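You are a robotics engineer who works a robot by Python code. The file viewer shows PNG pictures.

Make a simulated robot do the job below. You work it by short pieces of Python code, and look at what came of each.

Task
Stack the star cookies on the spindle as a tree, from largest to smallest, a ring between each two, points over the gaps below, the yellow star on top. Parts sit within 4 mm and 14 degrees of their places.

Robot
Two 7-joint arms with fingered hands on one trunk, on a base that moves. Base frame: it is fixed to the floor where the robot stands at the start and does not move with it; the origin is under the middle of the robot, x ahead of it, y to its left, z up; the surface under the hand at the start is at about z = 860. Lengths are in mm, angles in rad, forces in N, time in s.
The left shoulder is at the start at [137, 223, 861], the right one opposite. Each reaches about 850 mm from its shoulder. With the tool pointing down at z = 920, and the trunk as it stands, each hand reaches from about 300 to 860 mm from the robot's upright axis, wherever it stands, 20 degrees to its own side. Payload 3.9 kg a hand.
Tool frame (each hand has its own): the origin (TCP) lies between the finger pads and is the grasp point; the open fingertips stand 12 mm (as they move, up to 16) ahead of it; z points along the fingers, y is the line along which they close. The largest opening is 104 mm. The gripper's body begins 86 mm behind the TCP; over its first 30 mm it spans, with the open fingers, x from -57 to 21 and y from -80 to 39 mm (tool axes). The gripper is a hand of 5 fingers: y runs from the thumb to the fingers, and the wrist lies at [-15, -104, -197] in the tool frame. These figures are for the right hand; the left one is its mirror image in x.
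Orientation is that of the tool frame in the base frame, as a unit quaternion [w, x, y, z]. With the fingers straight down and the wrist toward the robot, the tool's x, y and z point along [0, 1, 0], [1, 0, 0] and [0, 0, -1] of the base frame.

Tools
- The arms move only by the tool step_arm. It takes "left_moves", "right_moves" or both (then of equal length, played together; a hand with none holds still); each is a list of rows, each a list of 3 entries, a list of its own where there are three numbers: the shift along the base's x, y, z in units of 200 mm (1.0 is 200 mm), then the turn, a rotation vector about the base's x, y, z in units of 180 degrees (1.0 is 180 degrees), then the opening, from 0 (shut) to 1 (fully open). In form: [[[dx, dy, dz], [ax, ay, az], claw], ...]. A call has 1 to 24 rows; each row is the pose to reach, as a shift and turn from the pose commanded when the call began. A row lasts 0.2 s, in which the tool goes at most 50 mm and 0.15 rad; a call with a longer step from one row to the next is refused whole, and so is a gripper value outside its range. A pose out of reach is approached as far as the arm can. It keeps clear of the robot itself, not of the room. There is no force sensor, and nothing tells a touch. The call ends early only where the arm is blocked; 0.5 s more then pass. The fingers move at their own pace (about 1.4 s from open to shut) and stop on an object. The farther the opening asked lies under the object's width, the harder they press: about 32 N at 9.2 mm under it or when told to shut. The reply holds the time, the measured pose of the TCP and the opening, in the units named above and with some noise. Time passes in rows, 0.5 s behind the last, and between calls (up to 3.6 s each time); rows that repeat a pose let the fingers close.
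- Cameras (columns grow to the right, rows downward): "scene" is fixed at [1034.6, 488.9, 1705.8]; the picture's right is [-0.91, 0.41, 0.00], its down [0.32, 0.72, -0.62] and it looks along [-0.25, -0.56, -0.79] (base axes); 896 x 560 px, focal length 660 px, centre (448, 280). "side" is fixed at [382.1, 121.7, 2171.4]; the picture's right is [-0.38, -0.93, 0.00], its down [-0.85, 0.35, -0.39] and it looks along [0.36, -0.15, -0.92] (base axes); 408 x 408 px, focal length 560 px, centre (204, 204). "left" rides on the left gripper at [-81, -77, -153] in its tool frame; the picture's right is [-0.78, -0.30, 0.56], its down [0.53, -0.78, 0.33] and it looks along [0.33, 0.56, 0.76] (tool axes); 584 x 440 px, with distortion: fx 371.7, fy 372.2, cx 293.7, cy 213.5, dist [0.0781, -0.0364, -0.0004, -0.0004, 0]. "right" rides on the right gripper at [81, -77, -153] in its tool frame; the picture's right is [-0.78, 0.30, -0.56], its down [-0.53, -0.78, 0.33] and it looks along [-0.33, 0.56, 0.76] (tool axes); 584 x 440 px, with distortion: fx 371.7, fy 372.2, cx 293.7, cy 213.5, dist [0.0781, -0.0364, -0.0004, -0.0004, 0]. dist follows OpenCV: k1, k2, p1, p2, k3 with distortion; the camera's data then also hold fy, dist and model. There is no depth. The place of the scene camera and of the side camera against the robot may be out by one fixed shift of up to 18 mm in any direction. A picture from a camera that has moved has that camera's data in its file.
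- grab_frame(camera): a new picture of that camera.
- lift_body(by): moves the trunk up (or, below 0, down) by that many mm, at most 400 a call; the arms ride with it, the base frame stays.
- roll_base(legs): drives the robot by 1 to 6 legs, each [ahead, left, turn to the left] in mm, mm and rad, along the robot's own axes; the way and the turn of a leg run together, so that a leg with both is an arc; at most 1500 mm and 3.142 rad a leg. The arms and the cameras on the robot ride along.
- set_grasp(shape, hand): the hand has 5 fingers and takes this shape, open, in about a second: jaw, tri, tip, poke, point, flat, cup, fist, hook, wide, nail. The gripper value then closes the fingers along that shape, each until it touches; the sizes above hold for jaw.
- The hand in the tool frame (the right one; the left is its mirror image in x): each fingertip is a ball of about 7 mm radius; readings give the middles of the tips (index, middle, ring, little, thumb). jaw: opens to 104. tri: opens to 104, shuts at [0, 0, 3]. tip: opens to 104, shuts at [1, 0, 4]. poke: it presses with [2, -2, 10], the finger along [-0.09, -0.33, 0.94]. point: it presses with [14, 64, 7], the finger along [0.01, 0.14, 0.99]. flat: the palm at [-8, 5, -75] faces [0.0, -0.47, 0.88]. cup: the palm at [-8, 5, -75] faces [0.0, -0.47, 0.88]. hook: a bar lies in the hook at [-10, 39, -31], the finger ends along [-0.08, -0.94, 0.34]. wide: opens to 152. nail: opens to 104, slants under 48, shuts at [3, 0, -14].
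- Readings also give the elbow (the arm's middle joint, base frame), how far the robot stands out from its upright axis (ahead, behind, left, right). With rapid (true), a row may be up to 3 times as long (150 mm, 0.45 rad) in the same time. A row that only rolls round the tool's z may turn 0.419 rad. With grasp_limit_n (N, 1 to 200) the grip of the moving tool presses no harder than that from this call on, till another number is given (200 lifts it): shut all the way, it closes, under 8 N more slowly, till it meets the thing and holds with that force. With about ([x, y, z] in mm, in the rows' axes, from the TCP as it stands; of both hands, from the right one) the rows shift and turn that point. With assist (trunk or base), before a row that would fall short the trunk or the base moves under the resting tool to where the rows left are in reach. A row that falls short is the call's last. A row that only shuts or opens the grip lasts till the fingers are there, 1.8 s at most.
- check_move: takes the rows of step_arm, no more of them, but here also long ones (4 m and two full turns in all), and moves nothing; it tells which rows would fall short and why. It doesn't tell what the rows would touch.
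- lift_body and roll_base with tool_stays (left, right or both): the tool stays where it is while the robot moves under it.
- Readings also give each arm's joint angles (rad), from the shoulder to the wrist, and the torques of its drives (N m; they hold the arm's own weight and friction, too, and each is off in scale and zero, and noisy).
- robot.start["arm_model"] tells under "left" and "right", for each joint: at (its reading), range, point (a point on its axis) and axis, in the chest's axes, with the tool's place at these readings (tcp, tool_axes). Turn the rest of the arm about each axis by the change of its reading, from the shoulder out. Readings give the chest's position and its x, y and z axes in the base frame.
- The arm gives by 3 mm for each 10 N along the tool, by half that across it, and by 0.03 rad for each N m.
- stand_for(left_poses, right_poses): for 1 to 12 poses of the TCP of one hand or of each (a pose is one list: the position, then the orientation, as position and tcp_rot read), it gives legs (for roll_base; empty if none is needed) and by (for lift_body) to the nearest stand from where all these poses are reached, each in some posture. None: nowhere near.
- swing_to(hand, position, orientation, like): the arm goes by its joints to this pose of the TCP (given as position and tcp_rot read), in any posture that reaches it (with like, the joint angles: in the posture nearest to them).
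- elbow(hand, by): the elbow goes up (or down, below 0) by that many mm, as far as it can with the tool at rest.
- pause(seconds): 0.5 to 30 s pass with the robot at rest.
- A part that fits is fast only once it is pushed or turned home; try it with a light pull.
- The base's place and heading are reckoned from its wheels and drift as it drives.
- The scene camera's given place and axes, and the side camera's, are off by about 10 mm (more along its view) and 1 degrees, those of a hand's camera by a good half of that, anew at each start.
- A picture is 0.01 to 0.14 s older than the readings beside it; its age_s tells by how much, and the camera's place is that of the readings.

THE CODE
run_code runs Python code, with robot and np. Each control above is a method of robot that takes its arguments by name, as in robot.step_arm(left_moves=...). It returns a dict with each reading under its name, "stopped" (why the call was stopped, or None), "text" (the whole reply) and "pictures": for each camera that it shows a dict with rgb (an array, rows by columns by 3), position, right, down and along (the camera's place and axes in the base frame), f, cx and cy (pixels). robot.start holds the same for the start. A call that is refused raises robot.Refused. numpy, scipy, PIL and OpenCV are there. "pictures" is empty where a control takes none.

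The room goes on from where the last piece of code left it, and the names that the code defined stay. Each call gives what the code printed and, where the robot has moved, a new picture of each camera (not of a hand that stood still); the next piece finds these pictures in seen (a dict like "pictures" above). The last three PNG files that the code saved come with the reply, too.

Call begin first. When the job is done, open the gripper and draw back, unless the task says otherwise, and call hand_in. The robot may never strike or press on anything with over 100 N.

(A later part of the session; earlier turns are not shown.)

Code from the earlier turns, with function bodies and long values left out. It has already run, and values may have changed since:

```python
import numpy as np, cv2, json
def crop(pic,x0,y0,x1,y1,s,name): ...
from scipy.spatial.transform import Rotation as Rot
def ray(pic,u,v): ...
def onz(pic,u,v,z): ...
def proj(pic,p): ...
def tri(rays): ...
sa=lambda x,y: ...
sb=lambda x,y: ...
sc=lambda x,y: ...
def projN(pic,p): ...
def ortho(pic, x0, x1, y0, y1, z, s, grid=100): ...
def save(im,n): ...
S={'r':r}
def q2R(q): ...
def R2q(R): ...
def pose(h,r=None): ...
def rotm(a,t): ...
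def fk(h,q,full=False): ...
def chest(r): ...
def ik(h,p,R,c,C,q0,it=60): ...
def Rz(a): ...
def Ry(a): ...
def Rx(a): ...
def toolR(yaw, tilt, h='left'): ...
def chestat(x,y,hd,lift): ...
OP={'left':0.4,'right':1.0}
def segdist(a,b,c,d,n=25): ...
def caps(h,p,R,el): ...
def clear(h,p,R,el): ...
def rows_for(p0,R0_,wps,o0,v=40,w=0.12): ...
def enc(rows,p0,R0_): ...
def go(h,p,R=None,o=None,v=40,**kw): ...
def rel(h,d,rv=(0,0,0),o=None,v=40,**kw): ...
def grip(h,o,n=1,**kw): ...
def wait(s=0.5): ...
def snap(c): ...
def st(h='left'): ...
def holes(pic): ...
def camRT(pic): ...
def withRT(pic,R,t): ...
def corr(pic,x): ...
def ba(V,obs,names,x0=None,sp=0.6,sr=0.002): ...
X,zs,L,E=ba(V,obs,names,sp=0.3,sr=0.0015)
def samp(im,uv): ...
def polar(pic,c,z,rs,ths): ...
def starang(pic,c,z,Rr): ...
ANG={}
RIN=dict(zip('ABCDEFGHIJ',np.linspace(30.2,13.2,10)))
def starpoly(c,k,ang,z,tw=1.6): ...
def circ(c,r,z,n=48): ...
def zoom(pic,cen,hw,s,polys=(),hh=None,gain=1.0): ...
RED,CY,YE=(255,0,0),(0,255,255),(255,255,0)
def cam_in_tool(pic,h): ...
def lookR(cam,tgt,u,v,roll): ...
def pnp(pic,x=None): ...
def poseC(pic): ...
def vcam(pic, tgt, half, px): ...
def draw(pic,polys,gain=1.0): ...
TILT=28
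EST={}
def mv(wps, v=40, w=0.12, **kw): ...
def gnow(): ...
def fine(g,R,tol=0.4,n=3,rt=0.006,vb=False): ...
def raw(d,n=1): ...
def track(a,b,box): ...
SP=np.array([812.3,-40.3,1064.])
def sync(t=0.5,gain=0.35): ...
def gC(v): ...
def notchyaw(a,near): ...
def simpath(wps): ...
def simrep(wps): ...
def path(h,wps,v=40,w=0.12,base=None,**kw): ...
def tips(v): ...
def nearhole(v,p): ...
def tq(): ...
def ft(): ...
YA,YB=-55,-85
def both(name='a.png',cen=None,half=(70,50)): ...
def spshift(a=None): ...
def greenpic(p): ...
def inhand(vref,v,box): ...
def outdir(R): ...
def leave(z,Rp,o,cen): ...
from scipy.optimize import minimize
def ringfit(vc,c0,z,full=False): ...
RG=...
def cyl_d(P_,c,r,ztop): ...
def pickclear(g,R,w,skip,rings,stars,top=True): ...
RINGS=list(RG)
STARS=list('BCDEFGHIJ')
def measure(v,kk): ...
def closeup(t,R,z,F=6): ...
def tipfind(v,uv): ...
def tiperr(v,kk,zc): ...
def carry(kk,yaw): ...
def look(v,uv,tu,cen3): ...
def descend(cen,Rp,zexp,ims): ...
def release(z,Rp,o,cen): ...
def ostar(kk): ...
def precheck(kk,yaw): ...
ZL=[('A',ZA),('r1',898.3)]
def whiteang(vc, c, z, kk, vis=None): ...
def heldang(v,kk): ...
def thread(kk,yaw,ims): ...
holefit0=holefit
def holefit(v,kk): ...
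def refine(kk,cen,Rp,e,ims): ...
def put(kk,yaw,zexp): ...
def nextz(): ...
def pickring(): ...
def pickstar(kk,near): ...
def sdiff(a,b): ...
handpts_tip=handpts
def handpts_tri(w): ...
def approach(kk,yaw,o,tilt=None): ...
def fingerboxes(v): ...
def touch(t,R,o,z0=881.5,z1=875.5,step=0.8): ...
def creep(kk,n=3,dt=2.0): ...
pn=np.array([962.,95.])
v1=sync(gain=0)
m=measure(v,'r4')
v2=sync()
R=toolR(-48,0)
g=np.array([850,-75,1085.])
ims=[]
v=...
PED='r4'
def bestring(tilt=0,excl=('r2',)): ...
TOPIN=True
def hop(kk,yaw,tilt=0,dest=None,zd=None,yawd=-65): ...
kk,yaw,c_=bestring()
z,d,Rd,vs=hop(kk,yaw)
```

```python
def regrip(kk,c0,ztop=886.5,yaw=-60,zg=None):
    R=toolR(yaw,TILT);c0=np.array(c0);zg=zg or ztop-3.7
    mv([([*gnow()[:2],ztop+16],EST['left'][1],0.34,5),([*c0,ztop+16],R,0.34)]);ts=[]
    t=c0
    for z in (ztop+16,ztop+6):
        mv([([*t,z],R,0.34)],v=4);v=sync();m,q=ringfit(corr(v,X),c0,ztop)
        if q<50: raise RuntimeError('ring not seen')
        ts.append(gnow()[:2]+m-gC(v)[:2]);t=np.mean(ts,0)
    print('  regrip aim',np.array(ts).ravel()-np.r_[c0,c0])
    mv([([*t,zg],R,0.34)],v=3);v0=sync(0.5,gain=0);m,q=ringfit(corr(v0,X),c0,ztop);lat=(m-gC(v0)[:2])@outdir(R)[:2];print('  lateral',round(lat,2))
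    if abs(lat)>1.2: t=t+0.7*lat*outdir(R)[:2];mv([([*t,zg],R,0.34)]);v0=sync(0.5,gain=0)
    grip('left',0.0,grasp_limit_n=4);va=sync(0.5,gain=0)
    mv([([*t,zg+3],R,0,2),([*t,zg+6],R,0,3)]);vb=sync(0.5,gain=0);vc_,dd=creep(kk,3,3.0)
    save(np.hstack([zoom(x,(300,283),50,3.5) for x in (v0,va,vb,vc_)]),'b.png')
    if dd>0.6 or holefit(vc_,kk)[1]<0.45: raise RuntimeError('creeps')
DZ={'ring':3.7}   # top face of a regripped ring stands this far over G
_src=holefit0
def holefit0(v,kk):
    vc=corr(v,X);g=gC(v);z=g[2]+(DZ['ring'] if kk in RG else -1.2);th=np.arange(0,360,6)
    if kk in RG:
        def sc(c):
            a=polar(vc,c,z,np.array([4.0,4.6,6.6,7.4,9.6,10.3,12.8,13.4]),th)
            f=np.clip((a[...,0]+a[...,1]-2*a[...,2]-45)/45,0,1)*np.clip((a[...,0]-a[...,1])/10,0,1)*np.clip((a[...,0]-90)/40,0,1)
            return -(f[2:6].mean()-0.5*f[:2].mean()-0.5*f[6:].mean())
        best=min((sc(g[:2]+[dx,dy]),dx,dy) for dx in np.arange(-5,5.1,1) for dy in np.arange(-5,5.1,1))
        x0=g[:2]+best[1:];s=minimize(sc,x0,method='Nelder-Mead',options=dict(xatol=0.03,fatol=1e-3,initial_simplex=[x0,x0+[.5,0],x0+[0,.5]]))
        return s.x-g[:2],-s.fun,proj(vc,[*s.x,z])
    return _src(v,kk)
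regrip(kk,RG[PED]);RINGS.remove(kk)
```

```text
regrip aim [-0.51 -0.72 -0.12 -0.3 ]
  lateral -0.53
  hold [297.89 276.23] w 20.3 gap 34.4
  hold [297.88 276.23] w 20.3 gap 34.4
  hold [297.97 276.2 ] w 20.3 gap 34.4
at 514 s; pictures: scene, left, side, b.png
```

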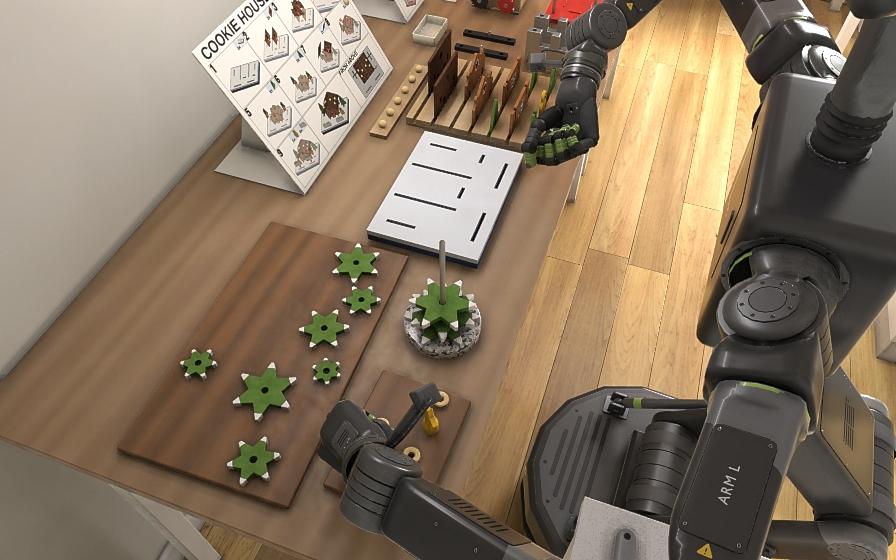

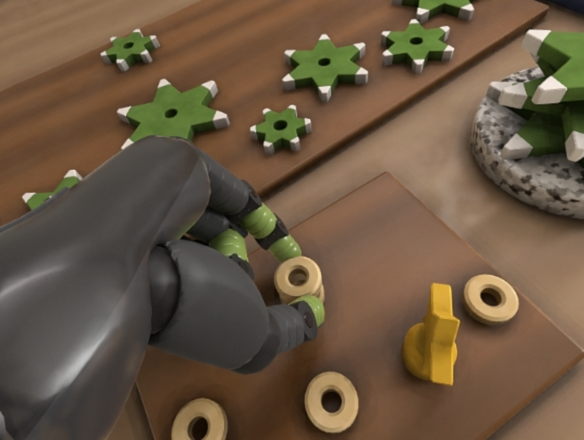

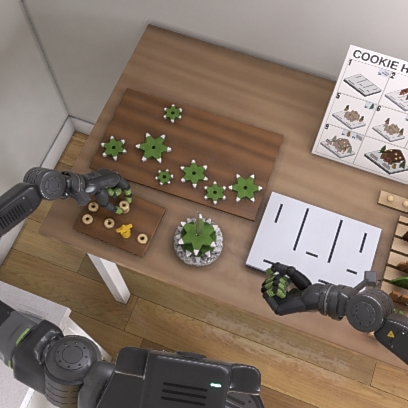

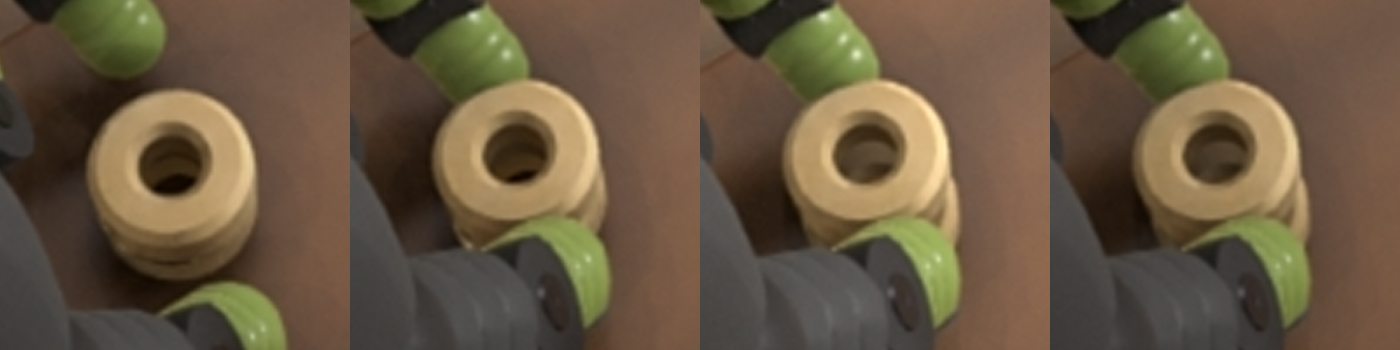

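```python
def carry(kk,yaw):
    dz=4.9 if kk in RG else 0
    Rp=toolR(yaw,TILT);g=gnow();R=EST['left'][1]
    dv=g[:2]-SP[:2];D=np.linalg.norm(dv);mid=SP[:2]+dv/D*min(D,160)
    Rm=Rot.from_rotvec(Rot.from_matrix(Rp@R.T).as_rotvec()*0.6).as_matrix()@R
    mv([([g[0],g[1],965],R,0,14),([*mid,1098],Rm,0),([*SP[:2],1098],Rp,0,18),([*SP[:2],1086-dz],Rp,0,8)],v=22,w=0.08)
    v=sync(0.5,0.5);off,q,uv=holefit(v,kk);print('  held',off,'q %.2f'%q,uv,S['r']['left_width'])
    if q<0.45: raise RuntimeError('hole not seen')
    cen=SP[:2]-off;mv([([*cen,1078-dz],Rp,0)],v=4);sync();return cen,Rp
def thread(kk,yaw,ims):
    dz=4.9 if kk in RG else 0
    cen,Rp=carry(kk,yaw);ims.append(look(S['v'],None,None,SP))
    mv([([*cen,1070-dz],Rp,0)],v=2.5);v=sync(gain=0);e,b,off,uv,tu=tiperr(v,kk,1070-dz);ims.append(look(v,uv,tu,SP))
    return cen,Rp,e,b
def refine(kk,cen,Rp,e,ims):
    dz=4.9 if kk in RG else 0
    cen=cen+0.8*e
    if np.linalg.norm(e)>1.2:
        mv([([*cen,1068.5-dz],Rp,0)],v=2);v=sync(0.5,gain=0);e2,b,off,uv,tu=tiperr(v,kk,1068.5-dz);ims.append(look(v,uv,tu,SP))
        if b<115 or np.linalg.norm(e2)>3: raise RuntimeError('tip not clear')
        cen=cen+0.45*e2
    return cen
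def level(i): return 888.6+9*i
def putring(kk):
    ims=[];cen,Rp,e,b=thread(kk,YA,ims);z=level(len(ZL))+2.3
    try:
        if b<115 or np.linalg.norm(e)>3.6: raise RuntimeError('tip not clear')
        cen=refine(kk,cen,Rp,e,ims)
        mv([([*cen,1061],Rp,0,2),([*cen,max(1047,z+4)],Rp,0,3),([*cen,z+4],Rp,0,7),([*cen,z],Rp,0,2)]);v=sync(0.5,gain=0);ims.append(look(v,None,None,[*cen,z]))
        grip('left',0.34);v=sync(0.5,gain=0);ims.append(look(v,None,None,[*cen,z]))
    finally:
        save(np.vstack([cv2.resize(i,None,fx=0.6,fy=0.6,interpolation=cv2.INTER_AREA) for i in ims]),'put_ring.png')
    leave(z,Rp,0.34,cen);ZL.append((kk,level(len(ZL))))
print(ZL);putring(kk)
```

```text
[('A', 888.7), ('r1', 898.3), ('B', 907.3), ('r3', 914.8), ('C', 923.35)]
  held [ 1.48 -2.36] q 0.85 [297.67 275.5 ] 20.3
  hole off [ 1.51 -2.36] q 0.78 tip-hole [0.25 1.55] bright 163
  hole off [ 1.55 -2.4 ] q 0.84 tip-hole [0.52 0.91] bright 160
at 534 s; pictures: scene, left, side, put_ring.png
```

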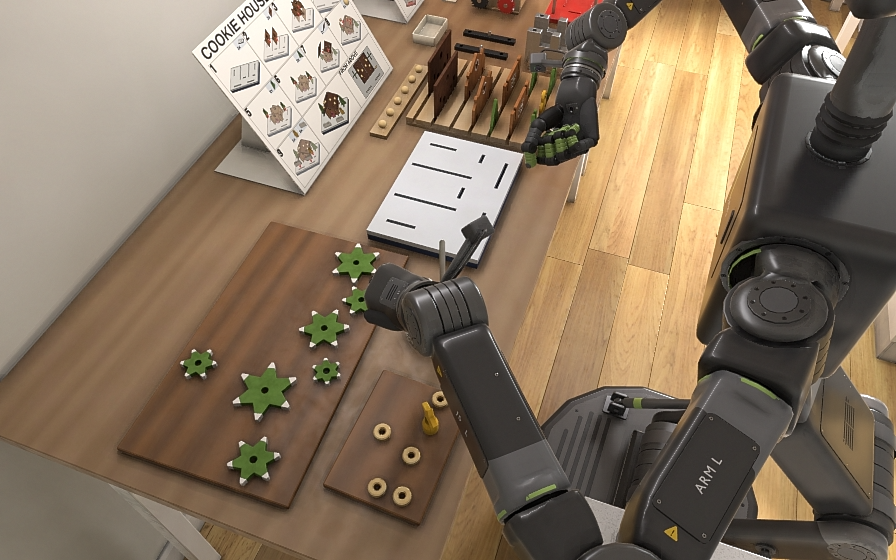

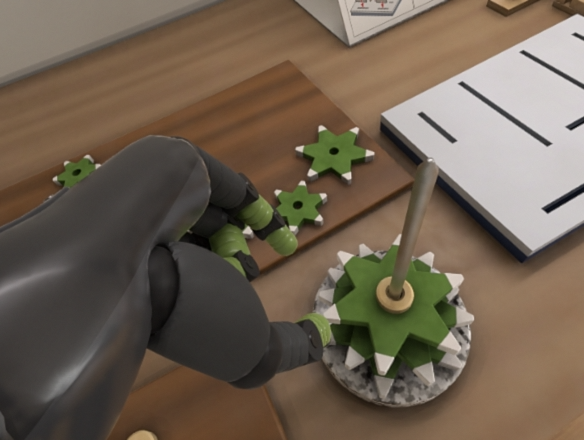

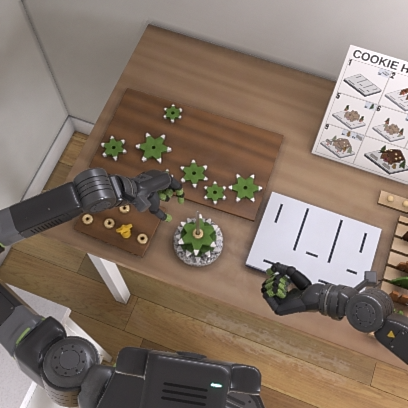

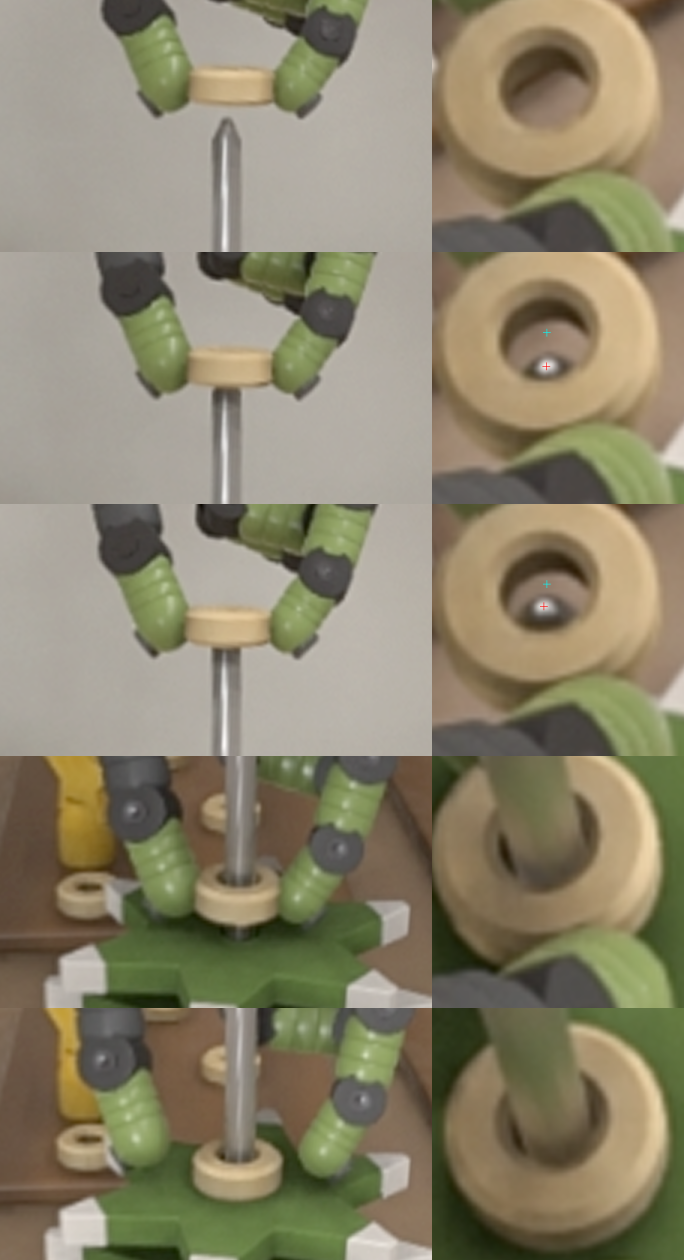

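```python
def pickstar(kk,near):
    yaw=notchyaw(ANG[kk],near);precheck(kk,yaw);o=ostar(kk)
    t,R=approach(kk,yaw,o);z=touch(t,R,o)
    grip('left',0.0,grasp_limit_n=4.5);va=sync(0.5,gain=0)
    mv([([*t,z+4],R,0,2),([*t,z+8],R,0,4)]);vb=sync(0.5,gain=0);v,dd=creep(kk,3,3.0)
    save(np.hstack([zoom(x,(310,285),100,2.2,hh=105) for x in (va,vb,v)]),'b.png')
    f=ft();gap=f[0,1]-f[1,1]
    if abs(gap-14-2*RIN[kk])>6 or holefit(v,kk)[1]<0.5 or dd>0.6: raise RuntimeError('not held well')
    STARS.remove(kk);a,q=heldang(v,kk);print('in hand',round(a,1),round(q,2))
    if abs(a)>8: raise RuntimeError('turned in hand')
    return a
def nextz(): return level(len(ZL))-0.5
a=pickstar('D',-30);put('D',YB+0.5-a,nextz())
```

```text
D yaw -28.6 ik 0.000 margin 1.16 elbow [ 893.  369. 1078.] {'fore': 234, 'wrist': 238, 'cam': 190, 'hand': 252}
D aim [1.04 0.5 ] [-0.02  0.49] elbow [898.0, 372.7, 1096.5]
  z 880.8 stated 881.6 dtq [ 1.14 -0.39 -0.13] index [0.   0.01] thumb [-0.02  0.01]
  z 880.0 stated 881.6 dtq [ 0.51  0.16 -0.04] index [0.   0.01] thumb [-0.03  0.02]
  z 879.2 stated 881.1 dtq [ 1.22  0.42 -0.08] index [-0.01  0.01] thumb [-0.01  0.02]
  z 878.4 stated 878.8 dtq [ 1.06  0.29 -0.06] index [-0.02  0.02] thumb [-0.03  0.03]
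  z 877.6 stated 878.9 dtq [1.42 0.79 0.15] index [-0.02  0.01] thumb [0.05 0.01]
  hold [300.27 286.15] w 47.7 gap 64.2
  hold [300.3  286.19] w 47.7 gap 64.2
  hold [299.74 286.73] w 46.8 gap 63.3
Traceback (most recent call last):
  File "code60", line 14, in <module>
    a=pickstar('D',-30);put('D',YB+0.5-a,nextz())
  File "code60", line 9, in pickstar
    if abs(gap-14-2*RIN[kk])>6 or holefit(v,kk)[1]<0.5 or dd>0.6: raise RuntimeError('not held well')
                                                                  ^^^^^^^^^^^^^^^^^^^^^^^^^^^^^^^^^^^
RuntimeError: not held well
at 555 s; pictures: scene, left, side, b.png
```

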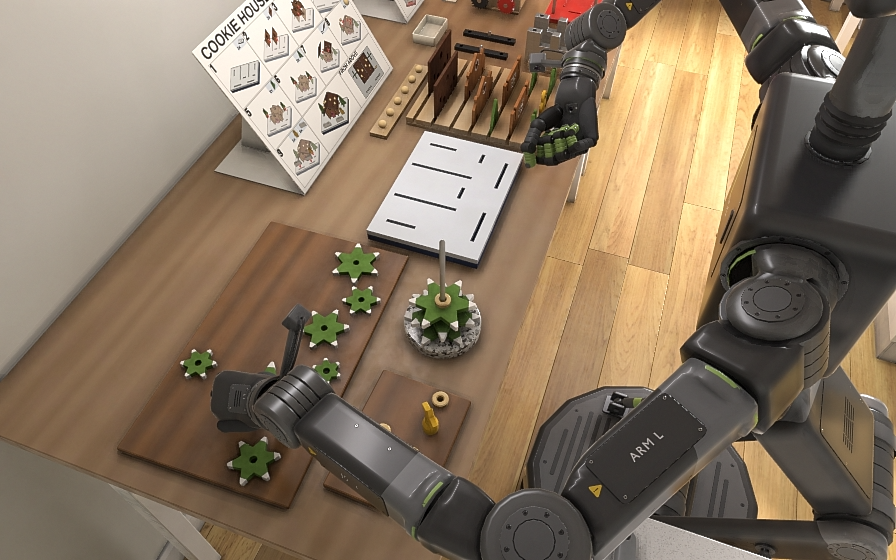

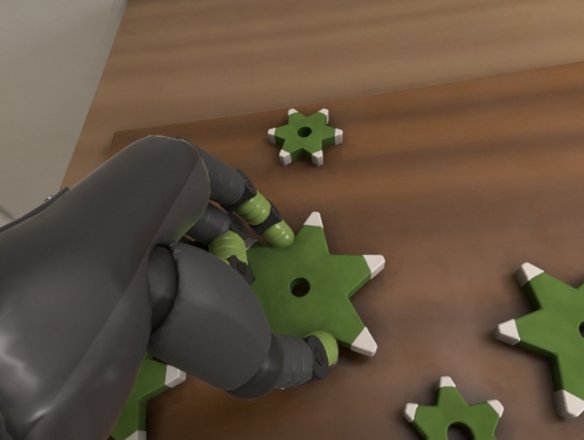

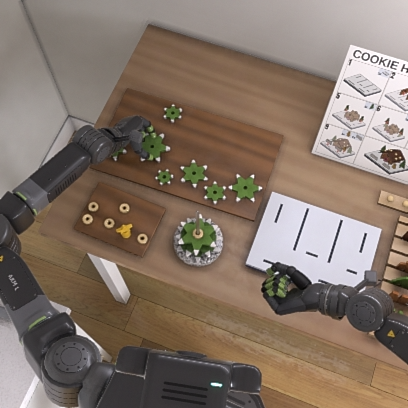

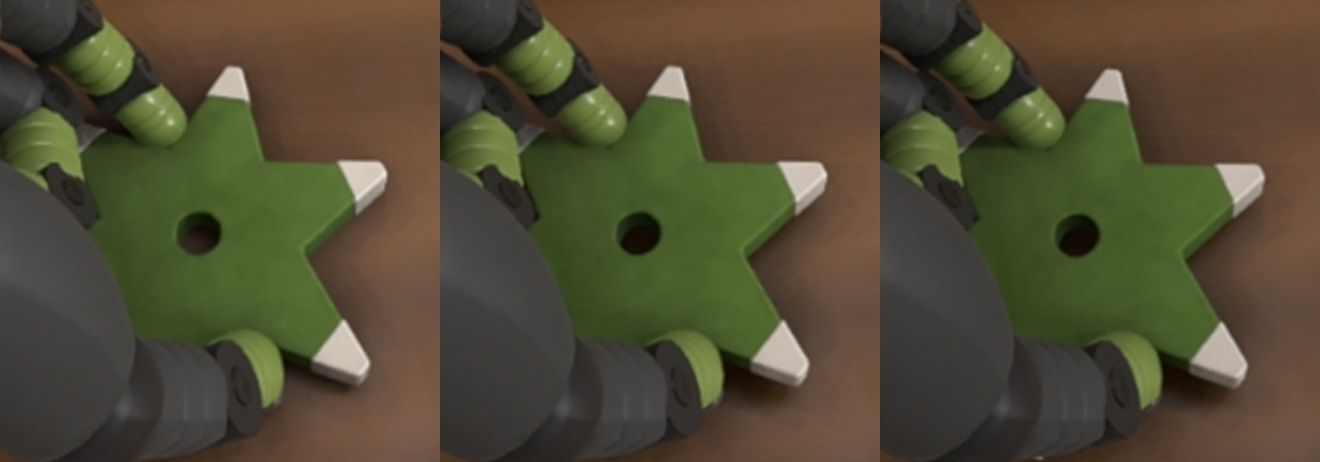

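```python
vb=S['v'];v,dd=creep('D',8,3.0)
save(np.hstack([zoom(x,(310,285),100,3.5,hh=105) for x in (vb,v)]),'b.png')
```

```text
hold [299.97 286.48] w 46.7 gap 63.3
  hold [299.98 286.43] w 46.7 gap 63.3
  hold [299.94 286.42] w 46.7 gap 63.3
  hold [299.95 286.41] w 46.7 gap 63.3
  hold [299.92 286.41] w 46.7 gap 63.3
  hold [300.01 286.42] w 46.7 gap 63.3
  hold [300.02 286.44] w 46.7 gap 63.3
  hold [299.95 286.44] w 46.7 gap 63.3
at 579 s; pictures: scene, side, b.png
```

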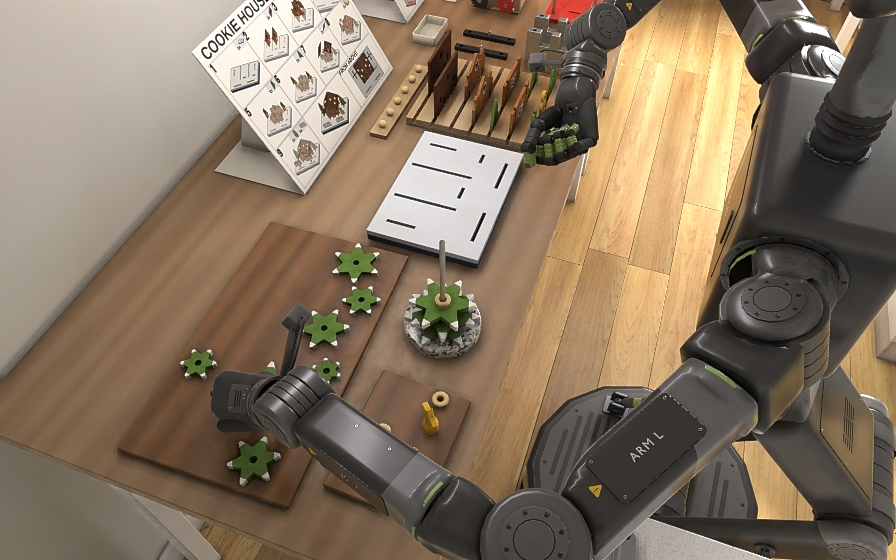

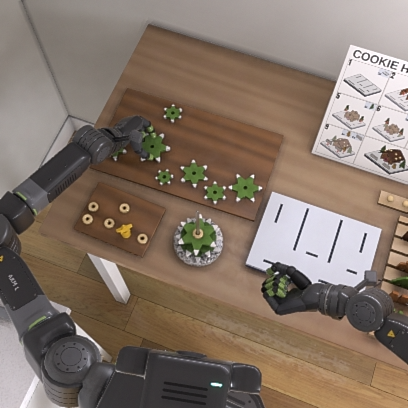

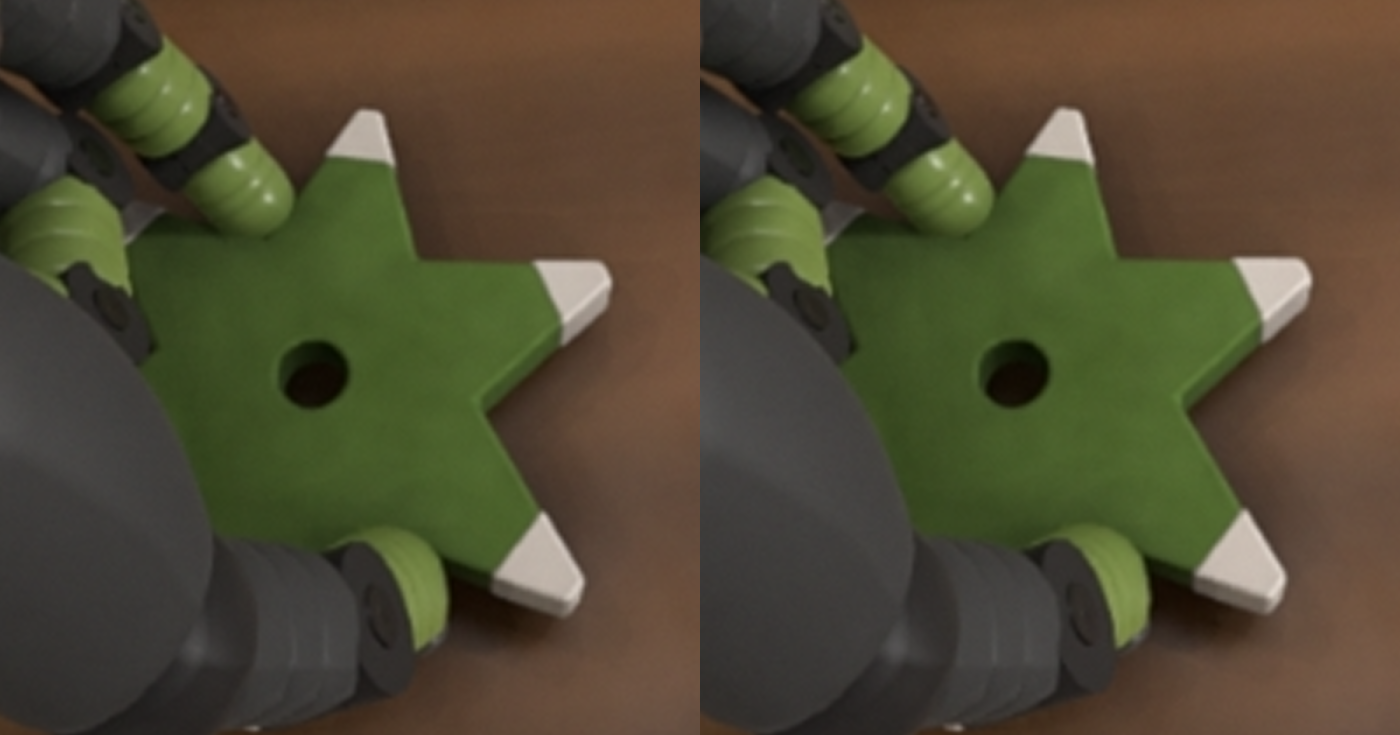

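```python
STARS.remove('D');a,q=heldang(S['v'],'D');print(a,q)
put('D',YB+0.5-a,nextz())
def fetchring(excl=('r2',)):
    kk,yaw,c_=bestring(0,excl);print(kk,yaw,'clearance',c_)
    if c_<3: raise RuntimeError('no room')
    DZ['ring']=-0.2
    g=gnow();mv([([g[0]+25,g[1]+35,max(g[2],1030)],EST['left'][1],0.34),([*RG[PED],1030],toolR(-65,0),0.34)])
    mv([([*RG[PED],930],toolR(-65,0),0.34)]);v=sync();m,q=ringfit(corr(v,X),RG[PED],877.3);print('  pedestal',m-RG[PED],round(q))
    if q>60: RG[PED]=tuple(0.5*(m+RG[PED]))
    z,d,Rd,vs=hop(kk,yaw)
    mv([([*d,z+9.5],Rd,0,2)]);vs.append(sync(0,gain=0));grip('left',0.34);vs.append(sync(gain=0))
    save(np.hstack([zoom(x,(305,290),50,2.8) for x in vs]),'a.png')
    DZ['ring']=3.7;regrip(kk,RG[PED]);RINGS.remove(kk);return kk
kk=fetchring()
```

```text
-0.4763289986230781 0.9016623637493745
  held [0.65 0.76] q 0.78 [299.3  285.89] 46.6
  hole off [0.62 0.69] q 0.80 tip-hole [-0.5   0.35] bright 134
  z 943.6 stated [810.8 -40.6 944. ] dtq [-0.46  0.58 -0.03]
  z 942.6 stated [811.3 -40.9 943. ] dtq [0.59 0.64 0.38]
D seated at 942.6 width 46.6
r8 -115 clearance 16
  pedestal [ 0.81 -1.02] 96
r8 aim [-1.05  0.43] [-1.05  0.43] elbow [852.0, 478.7, 1139.1]
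  z 880.8 stated 881.7 dtq [-0.24 -0.21 -0.03] index [-0.07  0.03] thumb [0.02 0.12]
  z 880.0 stated 880.1 dtq [-1.24 -0.26  0.19] index [-0.12  0.04] thumb [0.02 0.11]
  z 879.2 stated 880.1 dtq [-0.31  0.28 -0.03] index [-0.11  0.06] thumb [-0.    0.13]
  z 878.4 stated 878.0 dtq [-0.45 -0.21  0.04] index [-0.13  0.08] thumb [0.01 0.15]
  z 877.6 stated 878.9 dtq [-0.37 -0.15 -0.04] index [-0.14  0.07] thumb [0.01 0.17]
  z 876.8 stated 877.6 dtq [-0.07  0.42  0.01] index [-0.08  0.18] thumb [0.09 0.18]
  z 876.0 stated 877.4 dtq [0.94 1.01 0.11] index [-0.96  1.14] thumb [0.07 0.16]
  lifted [2.76 4.39] 0.35 [302.43 293.01] 13.2
Traceback (most recent call last):
  File "code62", line 15, in <module>
    kk=fetchring()
  File "code62", line 11, in fetchring
    z,d,Rd,vs=hop(kk,yaw)
              ~~~^^^^^^^^
  File "code57", line 17, in hop
    if q<0.45: raise RuntimeError('not held')
               ^^^^^^^^^^^^^^^^^^^^^^^^^^^^^^
RuntimeError: not held
at 619 s; pictures: scene, left, side, put_star.png
```

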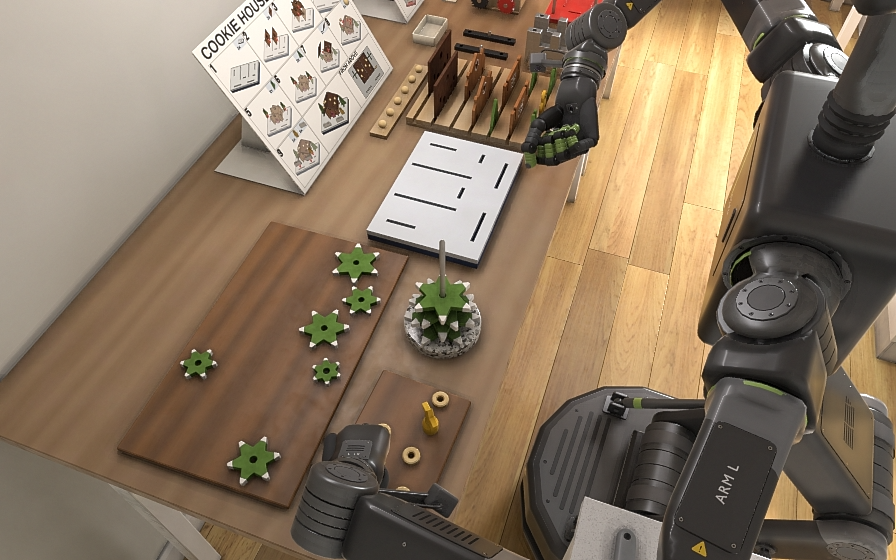

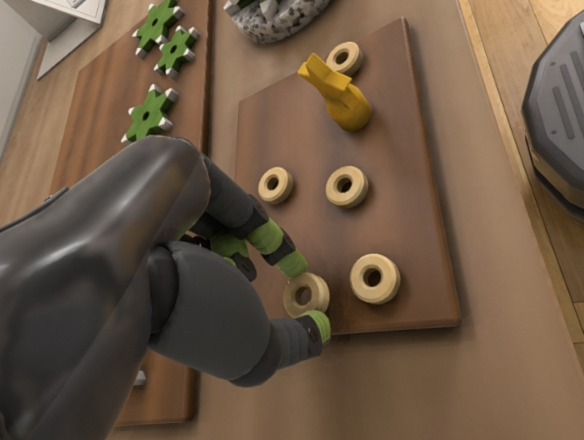

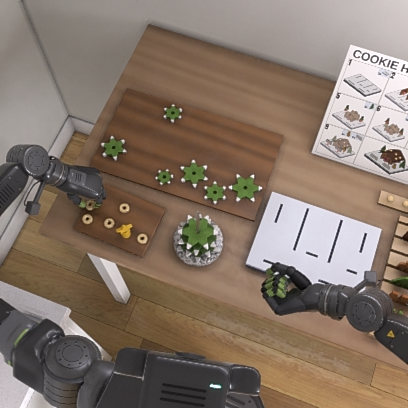

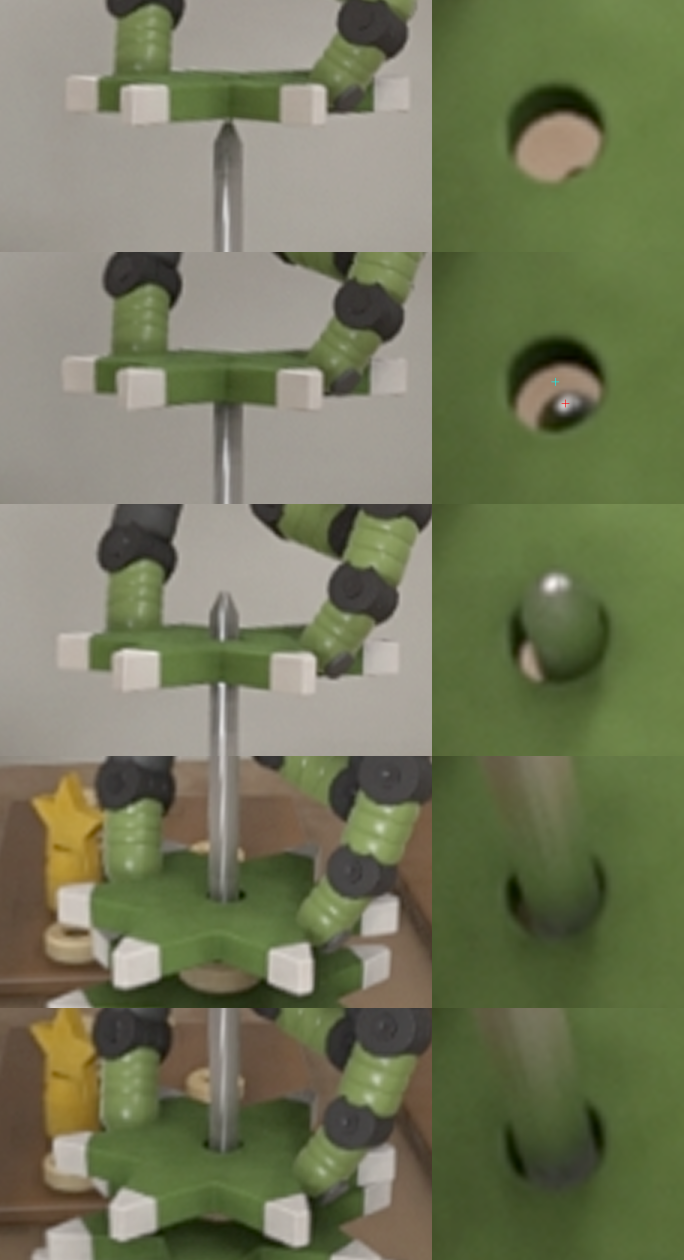

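```python
v0=S['v'];v=sync(0.5,gain=0);print(S['r']['left_fingertips'],S['r']['left_width'],gC(v),tq(),holefit(v,'r8'))
save(np.hstack([zoom(x,(305,290),60,5,gain=1.4) for x in (v0,v)]),'a.png')
```

```text
[[-1.1, 10.0, 4.7], [10.0, -2.9, -51.3], [24.5, -5.3, -60.4], [36.9, -6.7, -64.9], [0.1, -24.2, 1.8]] 13.2 [995.88 168.27 891.35] [ 8.54  5.51  8.93  1.8   0.72  0.65 -0.02] (array([2.72, 4.44]), np.float64(0.31745661469708936), array([302.53, 293.  ]))
at 619 s; pictures: scene, side, a.png
```

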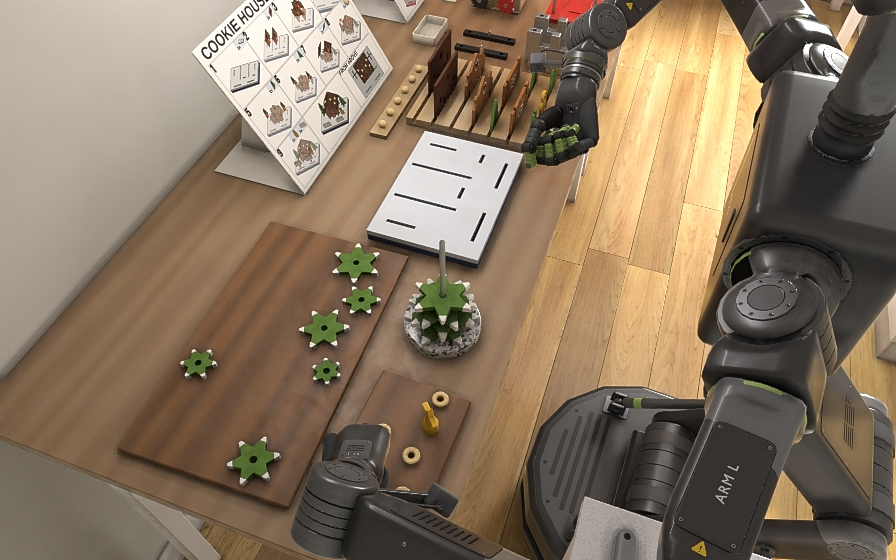

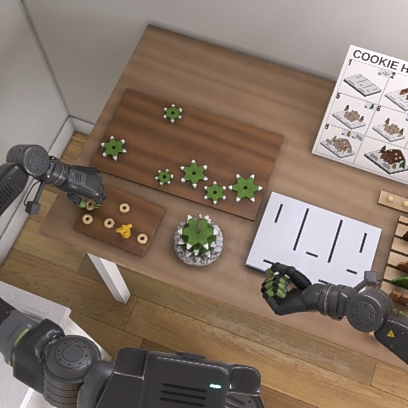

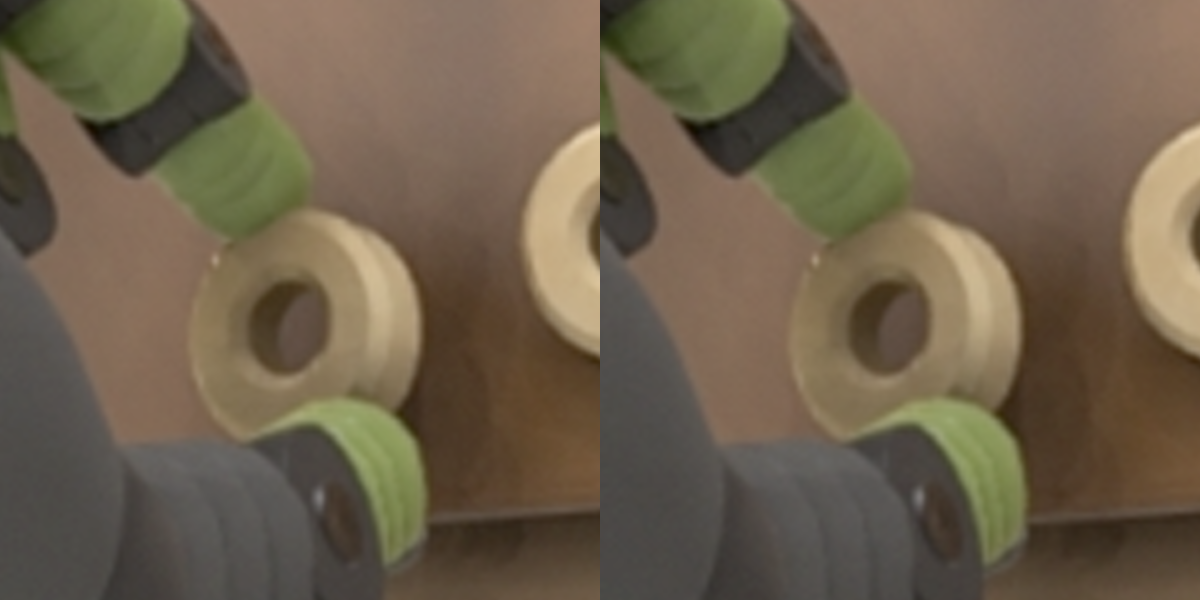

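```python
kk='r8';z=876.5;R=EST['left'][1];off=holefit(v,kk)[0];Rd=toolR(-65,0)
d=np.array(RG[PED])-(Rd@R.T@np.r_[off,0])[:2]
mv([([*d,z+15],Rd,0,10)],w=0.08);vs=[sync(0.5,gain=0.2)];print(holefit(vs[0],kk))
mv([([*d,z+10],Rd,0,2)]);vs.append(sync(0,gain=0));grip('left',0.4);vs.append(sync(gain=0))
save(np.hstack([zoom(x,(305,290),55,4) for x in vs]),'a.png')
```

```text
(array([-1.98,  5.87]), np.float64(0.7271637503244399), array([302.96, 294.86]))
at 625 s; pictures: scene, left, side, a.png
```

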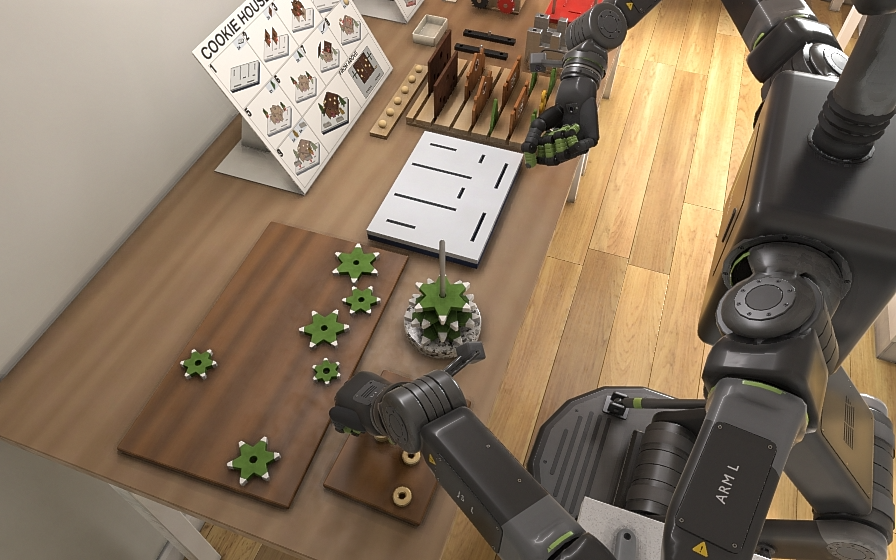

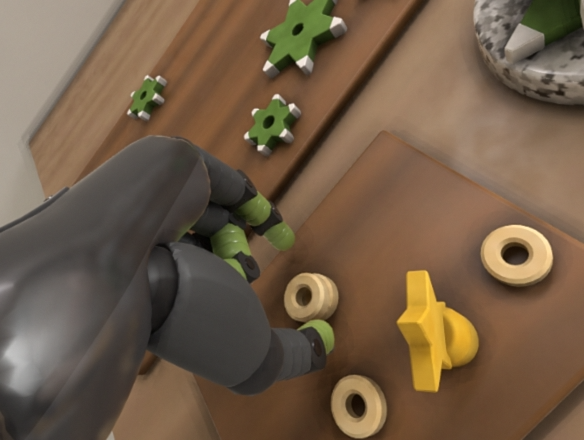

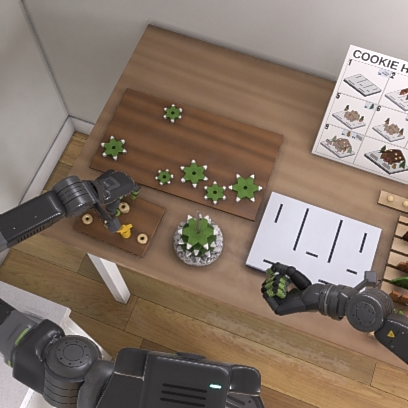

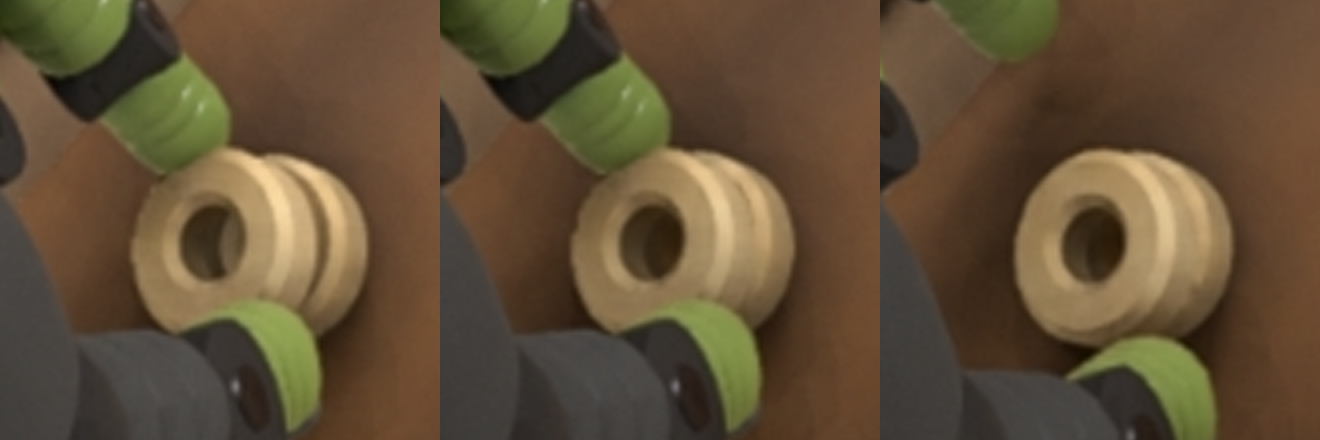

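```python
def regrip(kk,c0,ztop=886.5,yaw=-60,zg=None):
    DZ['ring']=3.7
    R=toolR(yaw,TILT);c0=np.array(c0);zg=zg or ztop-3.5
    mv([([*gnow()[:2],ztop+16],EST['left'][1],OP['left'],5),([*c0,ztop+16],R,0.34)]);ts=[]
    t=c0
    for z in (ztop+16,ztop+6):
        mv([([*t,z],R,0.34)],v=4);v=sync();m,q=ringfit(corr(v,X),c0,ztop)
        if q<50: raise RuntimeError('ring not seen')
        ts.append(gnow()[:2]+m-gC(v)[:2]);t=np.mean(ts,0)
    print('  regrip aim',np.array(ts).ravel()-np.r_[c0,c0])
    mv([([*t,zg],R,0.34)],v=3);v0=sync(0.5,gain=0);m,q=ringfit(corr(v0,X),c0,ztop);lat=(m-gC(v0)[:2])@outdir(R)[:2];print('  lateral',round(lat,2))
    if abs(lat)>1.2: t=t+0.7*lat*outdir(R)[:2];mv([([*t,zg],R,0.34)]);v0=sync(0.5,gain=0)
    grip('left',0.0,grasp_limit_n=4);va=sync(0.5,gain=0)
    mv([([*t,zg+3],R,0,2),([*t,zg+8],R,0,3)]);vb=sync(0.5,gain=0);vc_,dd=creep(kk,3,3.0)
    if dd>0.6: vc_,dd=creep(kk,3,3.0)
    save(np.hstack([zoom(x,(300,283),50,3.5) for x in (v0,va,vb,vc_)]),'b.png')
    if dd>0.6 or holefit(vc_,kk)[1]<0.45: raise RuntimeError('creeps')
regrip(kk,RG[PED]);RINGS.remove(kk)
```

```text
regrip aim [0.02 0.52 0.14 1.16]
  lateral -0.01
  hold [298.26 279.32] w 17.6 gap 33.1
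  hold [298.28 279.39] w 17.6 gap 33.1
  hold [298.46 279.93] w 18.2 gap 34.7
  hold [297.32 280.02] w 18.4 gap 33.6
  hold [297.29 280.04] w 18.4 gap 33.6
  hold [297.53 279.71] w 18.4 gap 33.6
at 653 s; pictures: scene, left, side, b.png
```

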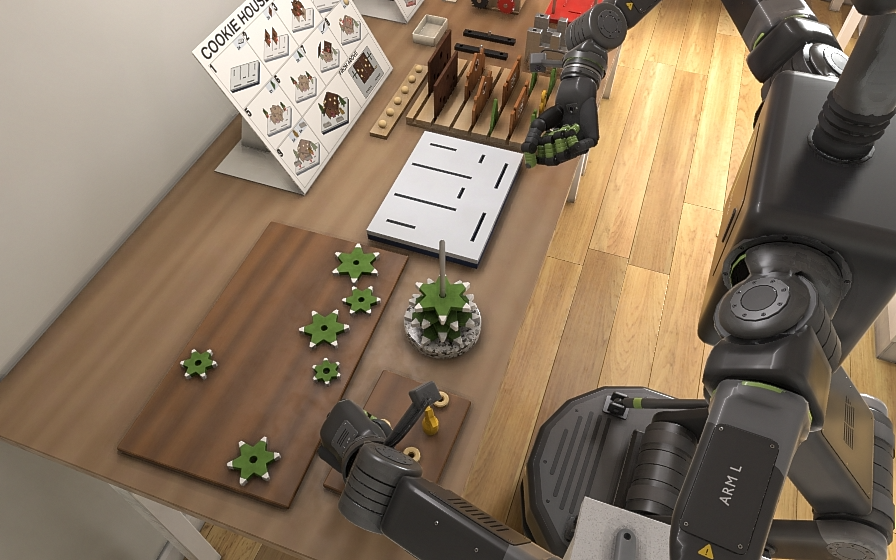

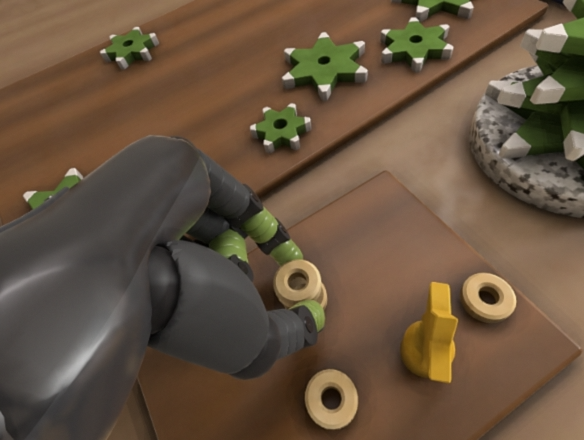

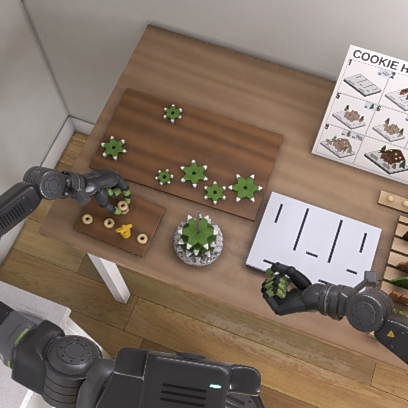

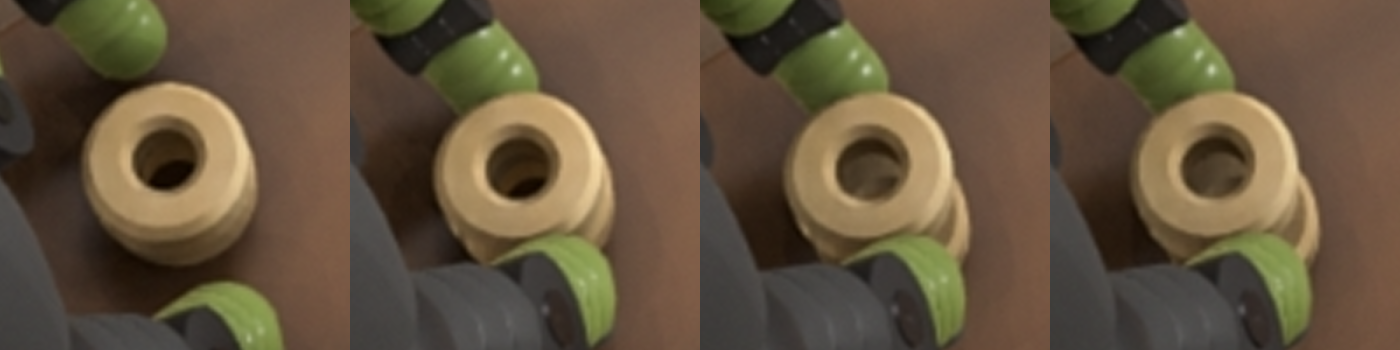

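```python
putring(kk)
def pickstar(kk,near):
    yaw=notchyaw(ANG[kk],near);precheck(kk,yaw);o=ostar(kk)
    t,R=approach(kk,yaw,o);z=touch(t,R,o)
    grip('left',0.0,grasp_limit_n=4.5);va=sync(0.5,gain=0)
    mv([([*t,z+4],R,0,2),([*t,z+8],R,0,4)]);vb=sync(0.5,gain=0);v,dd=creep(kk,3,3.0)
    if dd>0.6: v,dd=creep(kk,3,3.0)
    save(np.hstack([zoom(x,(310,285),100,2.2,hh=105) for x in (va,vb,v)]),'b.png')
    f=ft();gap=f[0,1]-f[1,1]
    if abs(gap-14-2*RIN[kk])>6 or holefit(v,kk)[1]<0.5 or dd>0.6: raise RuntimeError('not held well')
    STARS.remove(kk);a,q=heldang(v,kk);print('in hand',round(a,1),round(q,2))
    if abs(a)>8: raise RuntimeError('turned in hand')
    return a
mv([([900,-30,1030],toolR(-70,TILT),0.6),([915,-140,1020],toolR(-84,TILT),0.6)]);sync();st()
a=pickstar('E',-84);st()
```

```text
held [ 0.94 -0.99] q 0.82 [297.96 278.15] 17.2
  hole off [ 0.57 -1.63] q 0.87 tip-hole [-0.13  1.35] bright 137
  hole off [ 0.76 -0.18] q 0.83 tip-hole [-0.46 -1.4 ] bright 141
left [ 916.9 -138.2 1025.9] w 60.3 q [ 1.43  0.75 -1.09  1.28  1.85 -1.26 -0.02] el [905.5, 251.0, 1114.3] chest [393.8, 166.9, 1155.9] {'fore': 166, 'wrist': 133, 'cam': 135, 'hand': 128}
E yaw -84.2 ik 0.000 margin 0.90 elbow [ 872.  189. 1041.] {'fore': 92, 'wrist': 133, 'cam': 84, 'hand': 146}
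E aim [ 0.35 -0.09] [ 0.08 -0.71] elbow [881.6, 193.1, 1056.4]
  z 880.8 stated 880.7 dtq [-0.22 -0.48  0.09] index [-0.01 -0.01] thumb [0.09 0.24]
  z 880.0 stated 879.4 dtq [-0.21 -0.29 -0.1 ] index [ 0.03 -0.06] thumb [0.05 0.17]
  z 879.2 stated 878.9 dtq [0.91 0.62 0.3 ] index [ 0.06 -0.09] thumb [0.59 0.01]
  hold [300.18 286.52] w 43.4 gap 59.1
  hold [300.21 286.6 ] w 43.4 gap 59.1
  hold [300.15 286.51] w 43.4 gap 59.1
in hand 0.5 0.91
left [ 899.7 -204.3  889.8] w 43.4 q [ 1.25  0.53 -1.13  1.04  1.77 -1.07 -0.2 ] el [880.3, 193.3, 1056.1] chest [393.6, 166.6, 1156.1] {'fore': 95, 'wrist': 134, 'cam': 86, 'hand': 147}
at 695 s; pictures: scene, left, side, put_ring.png, b.png
```

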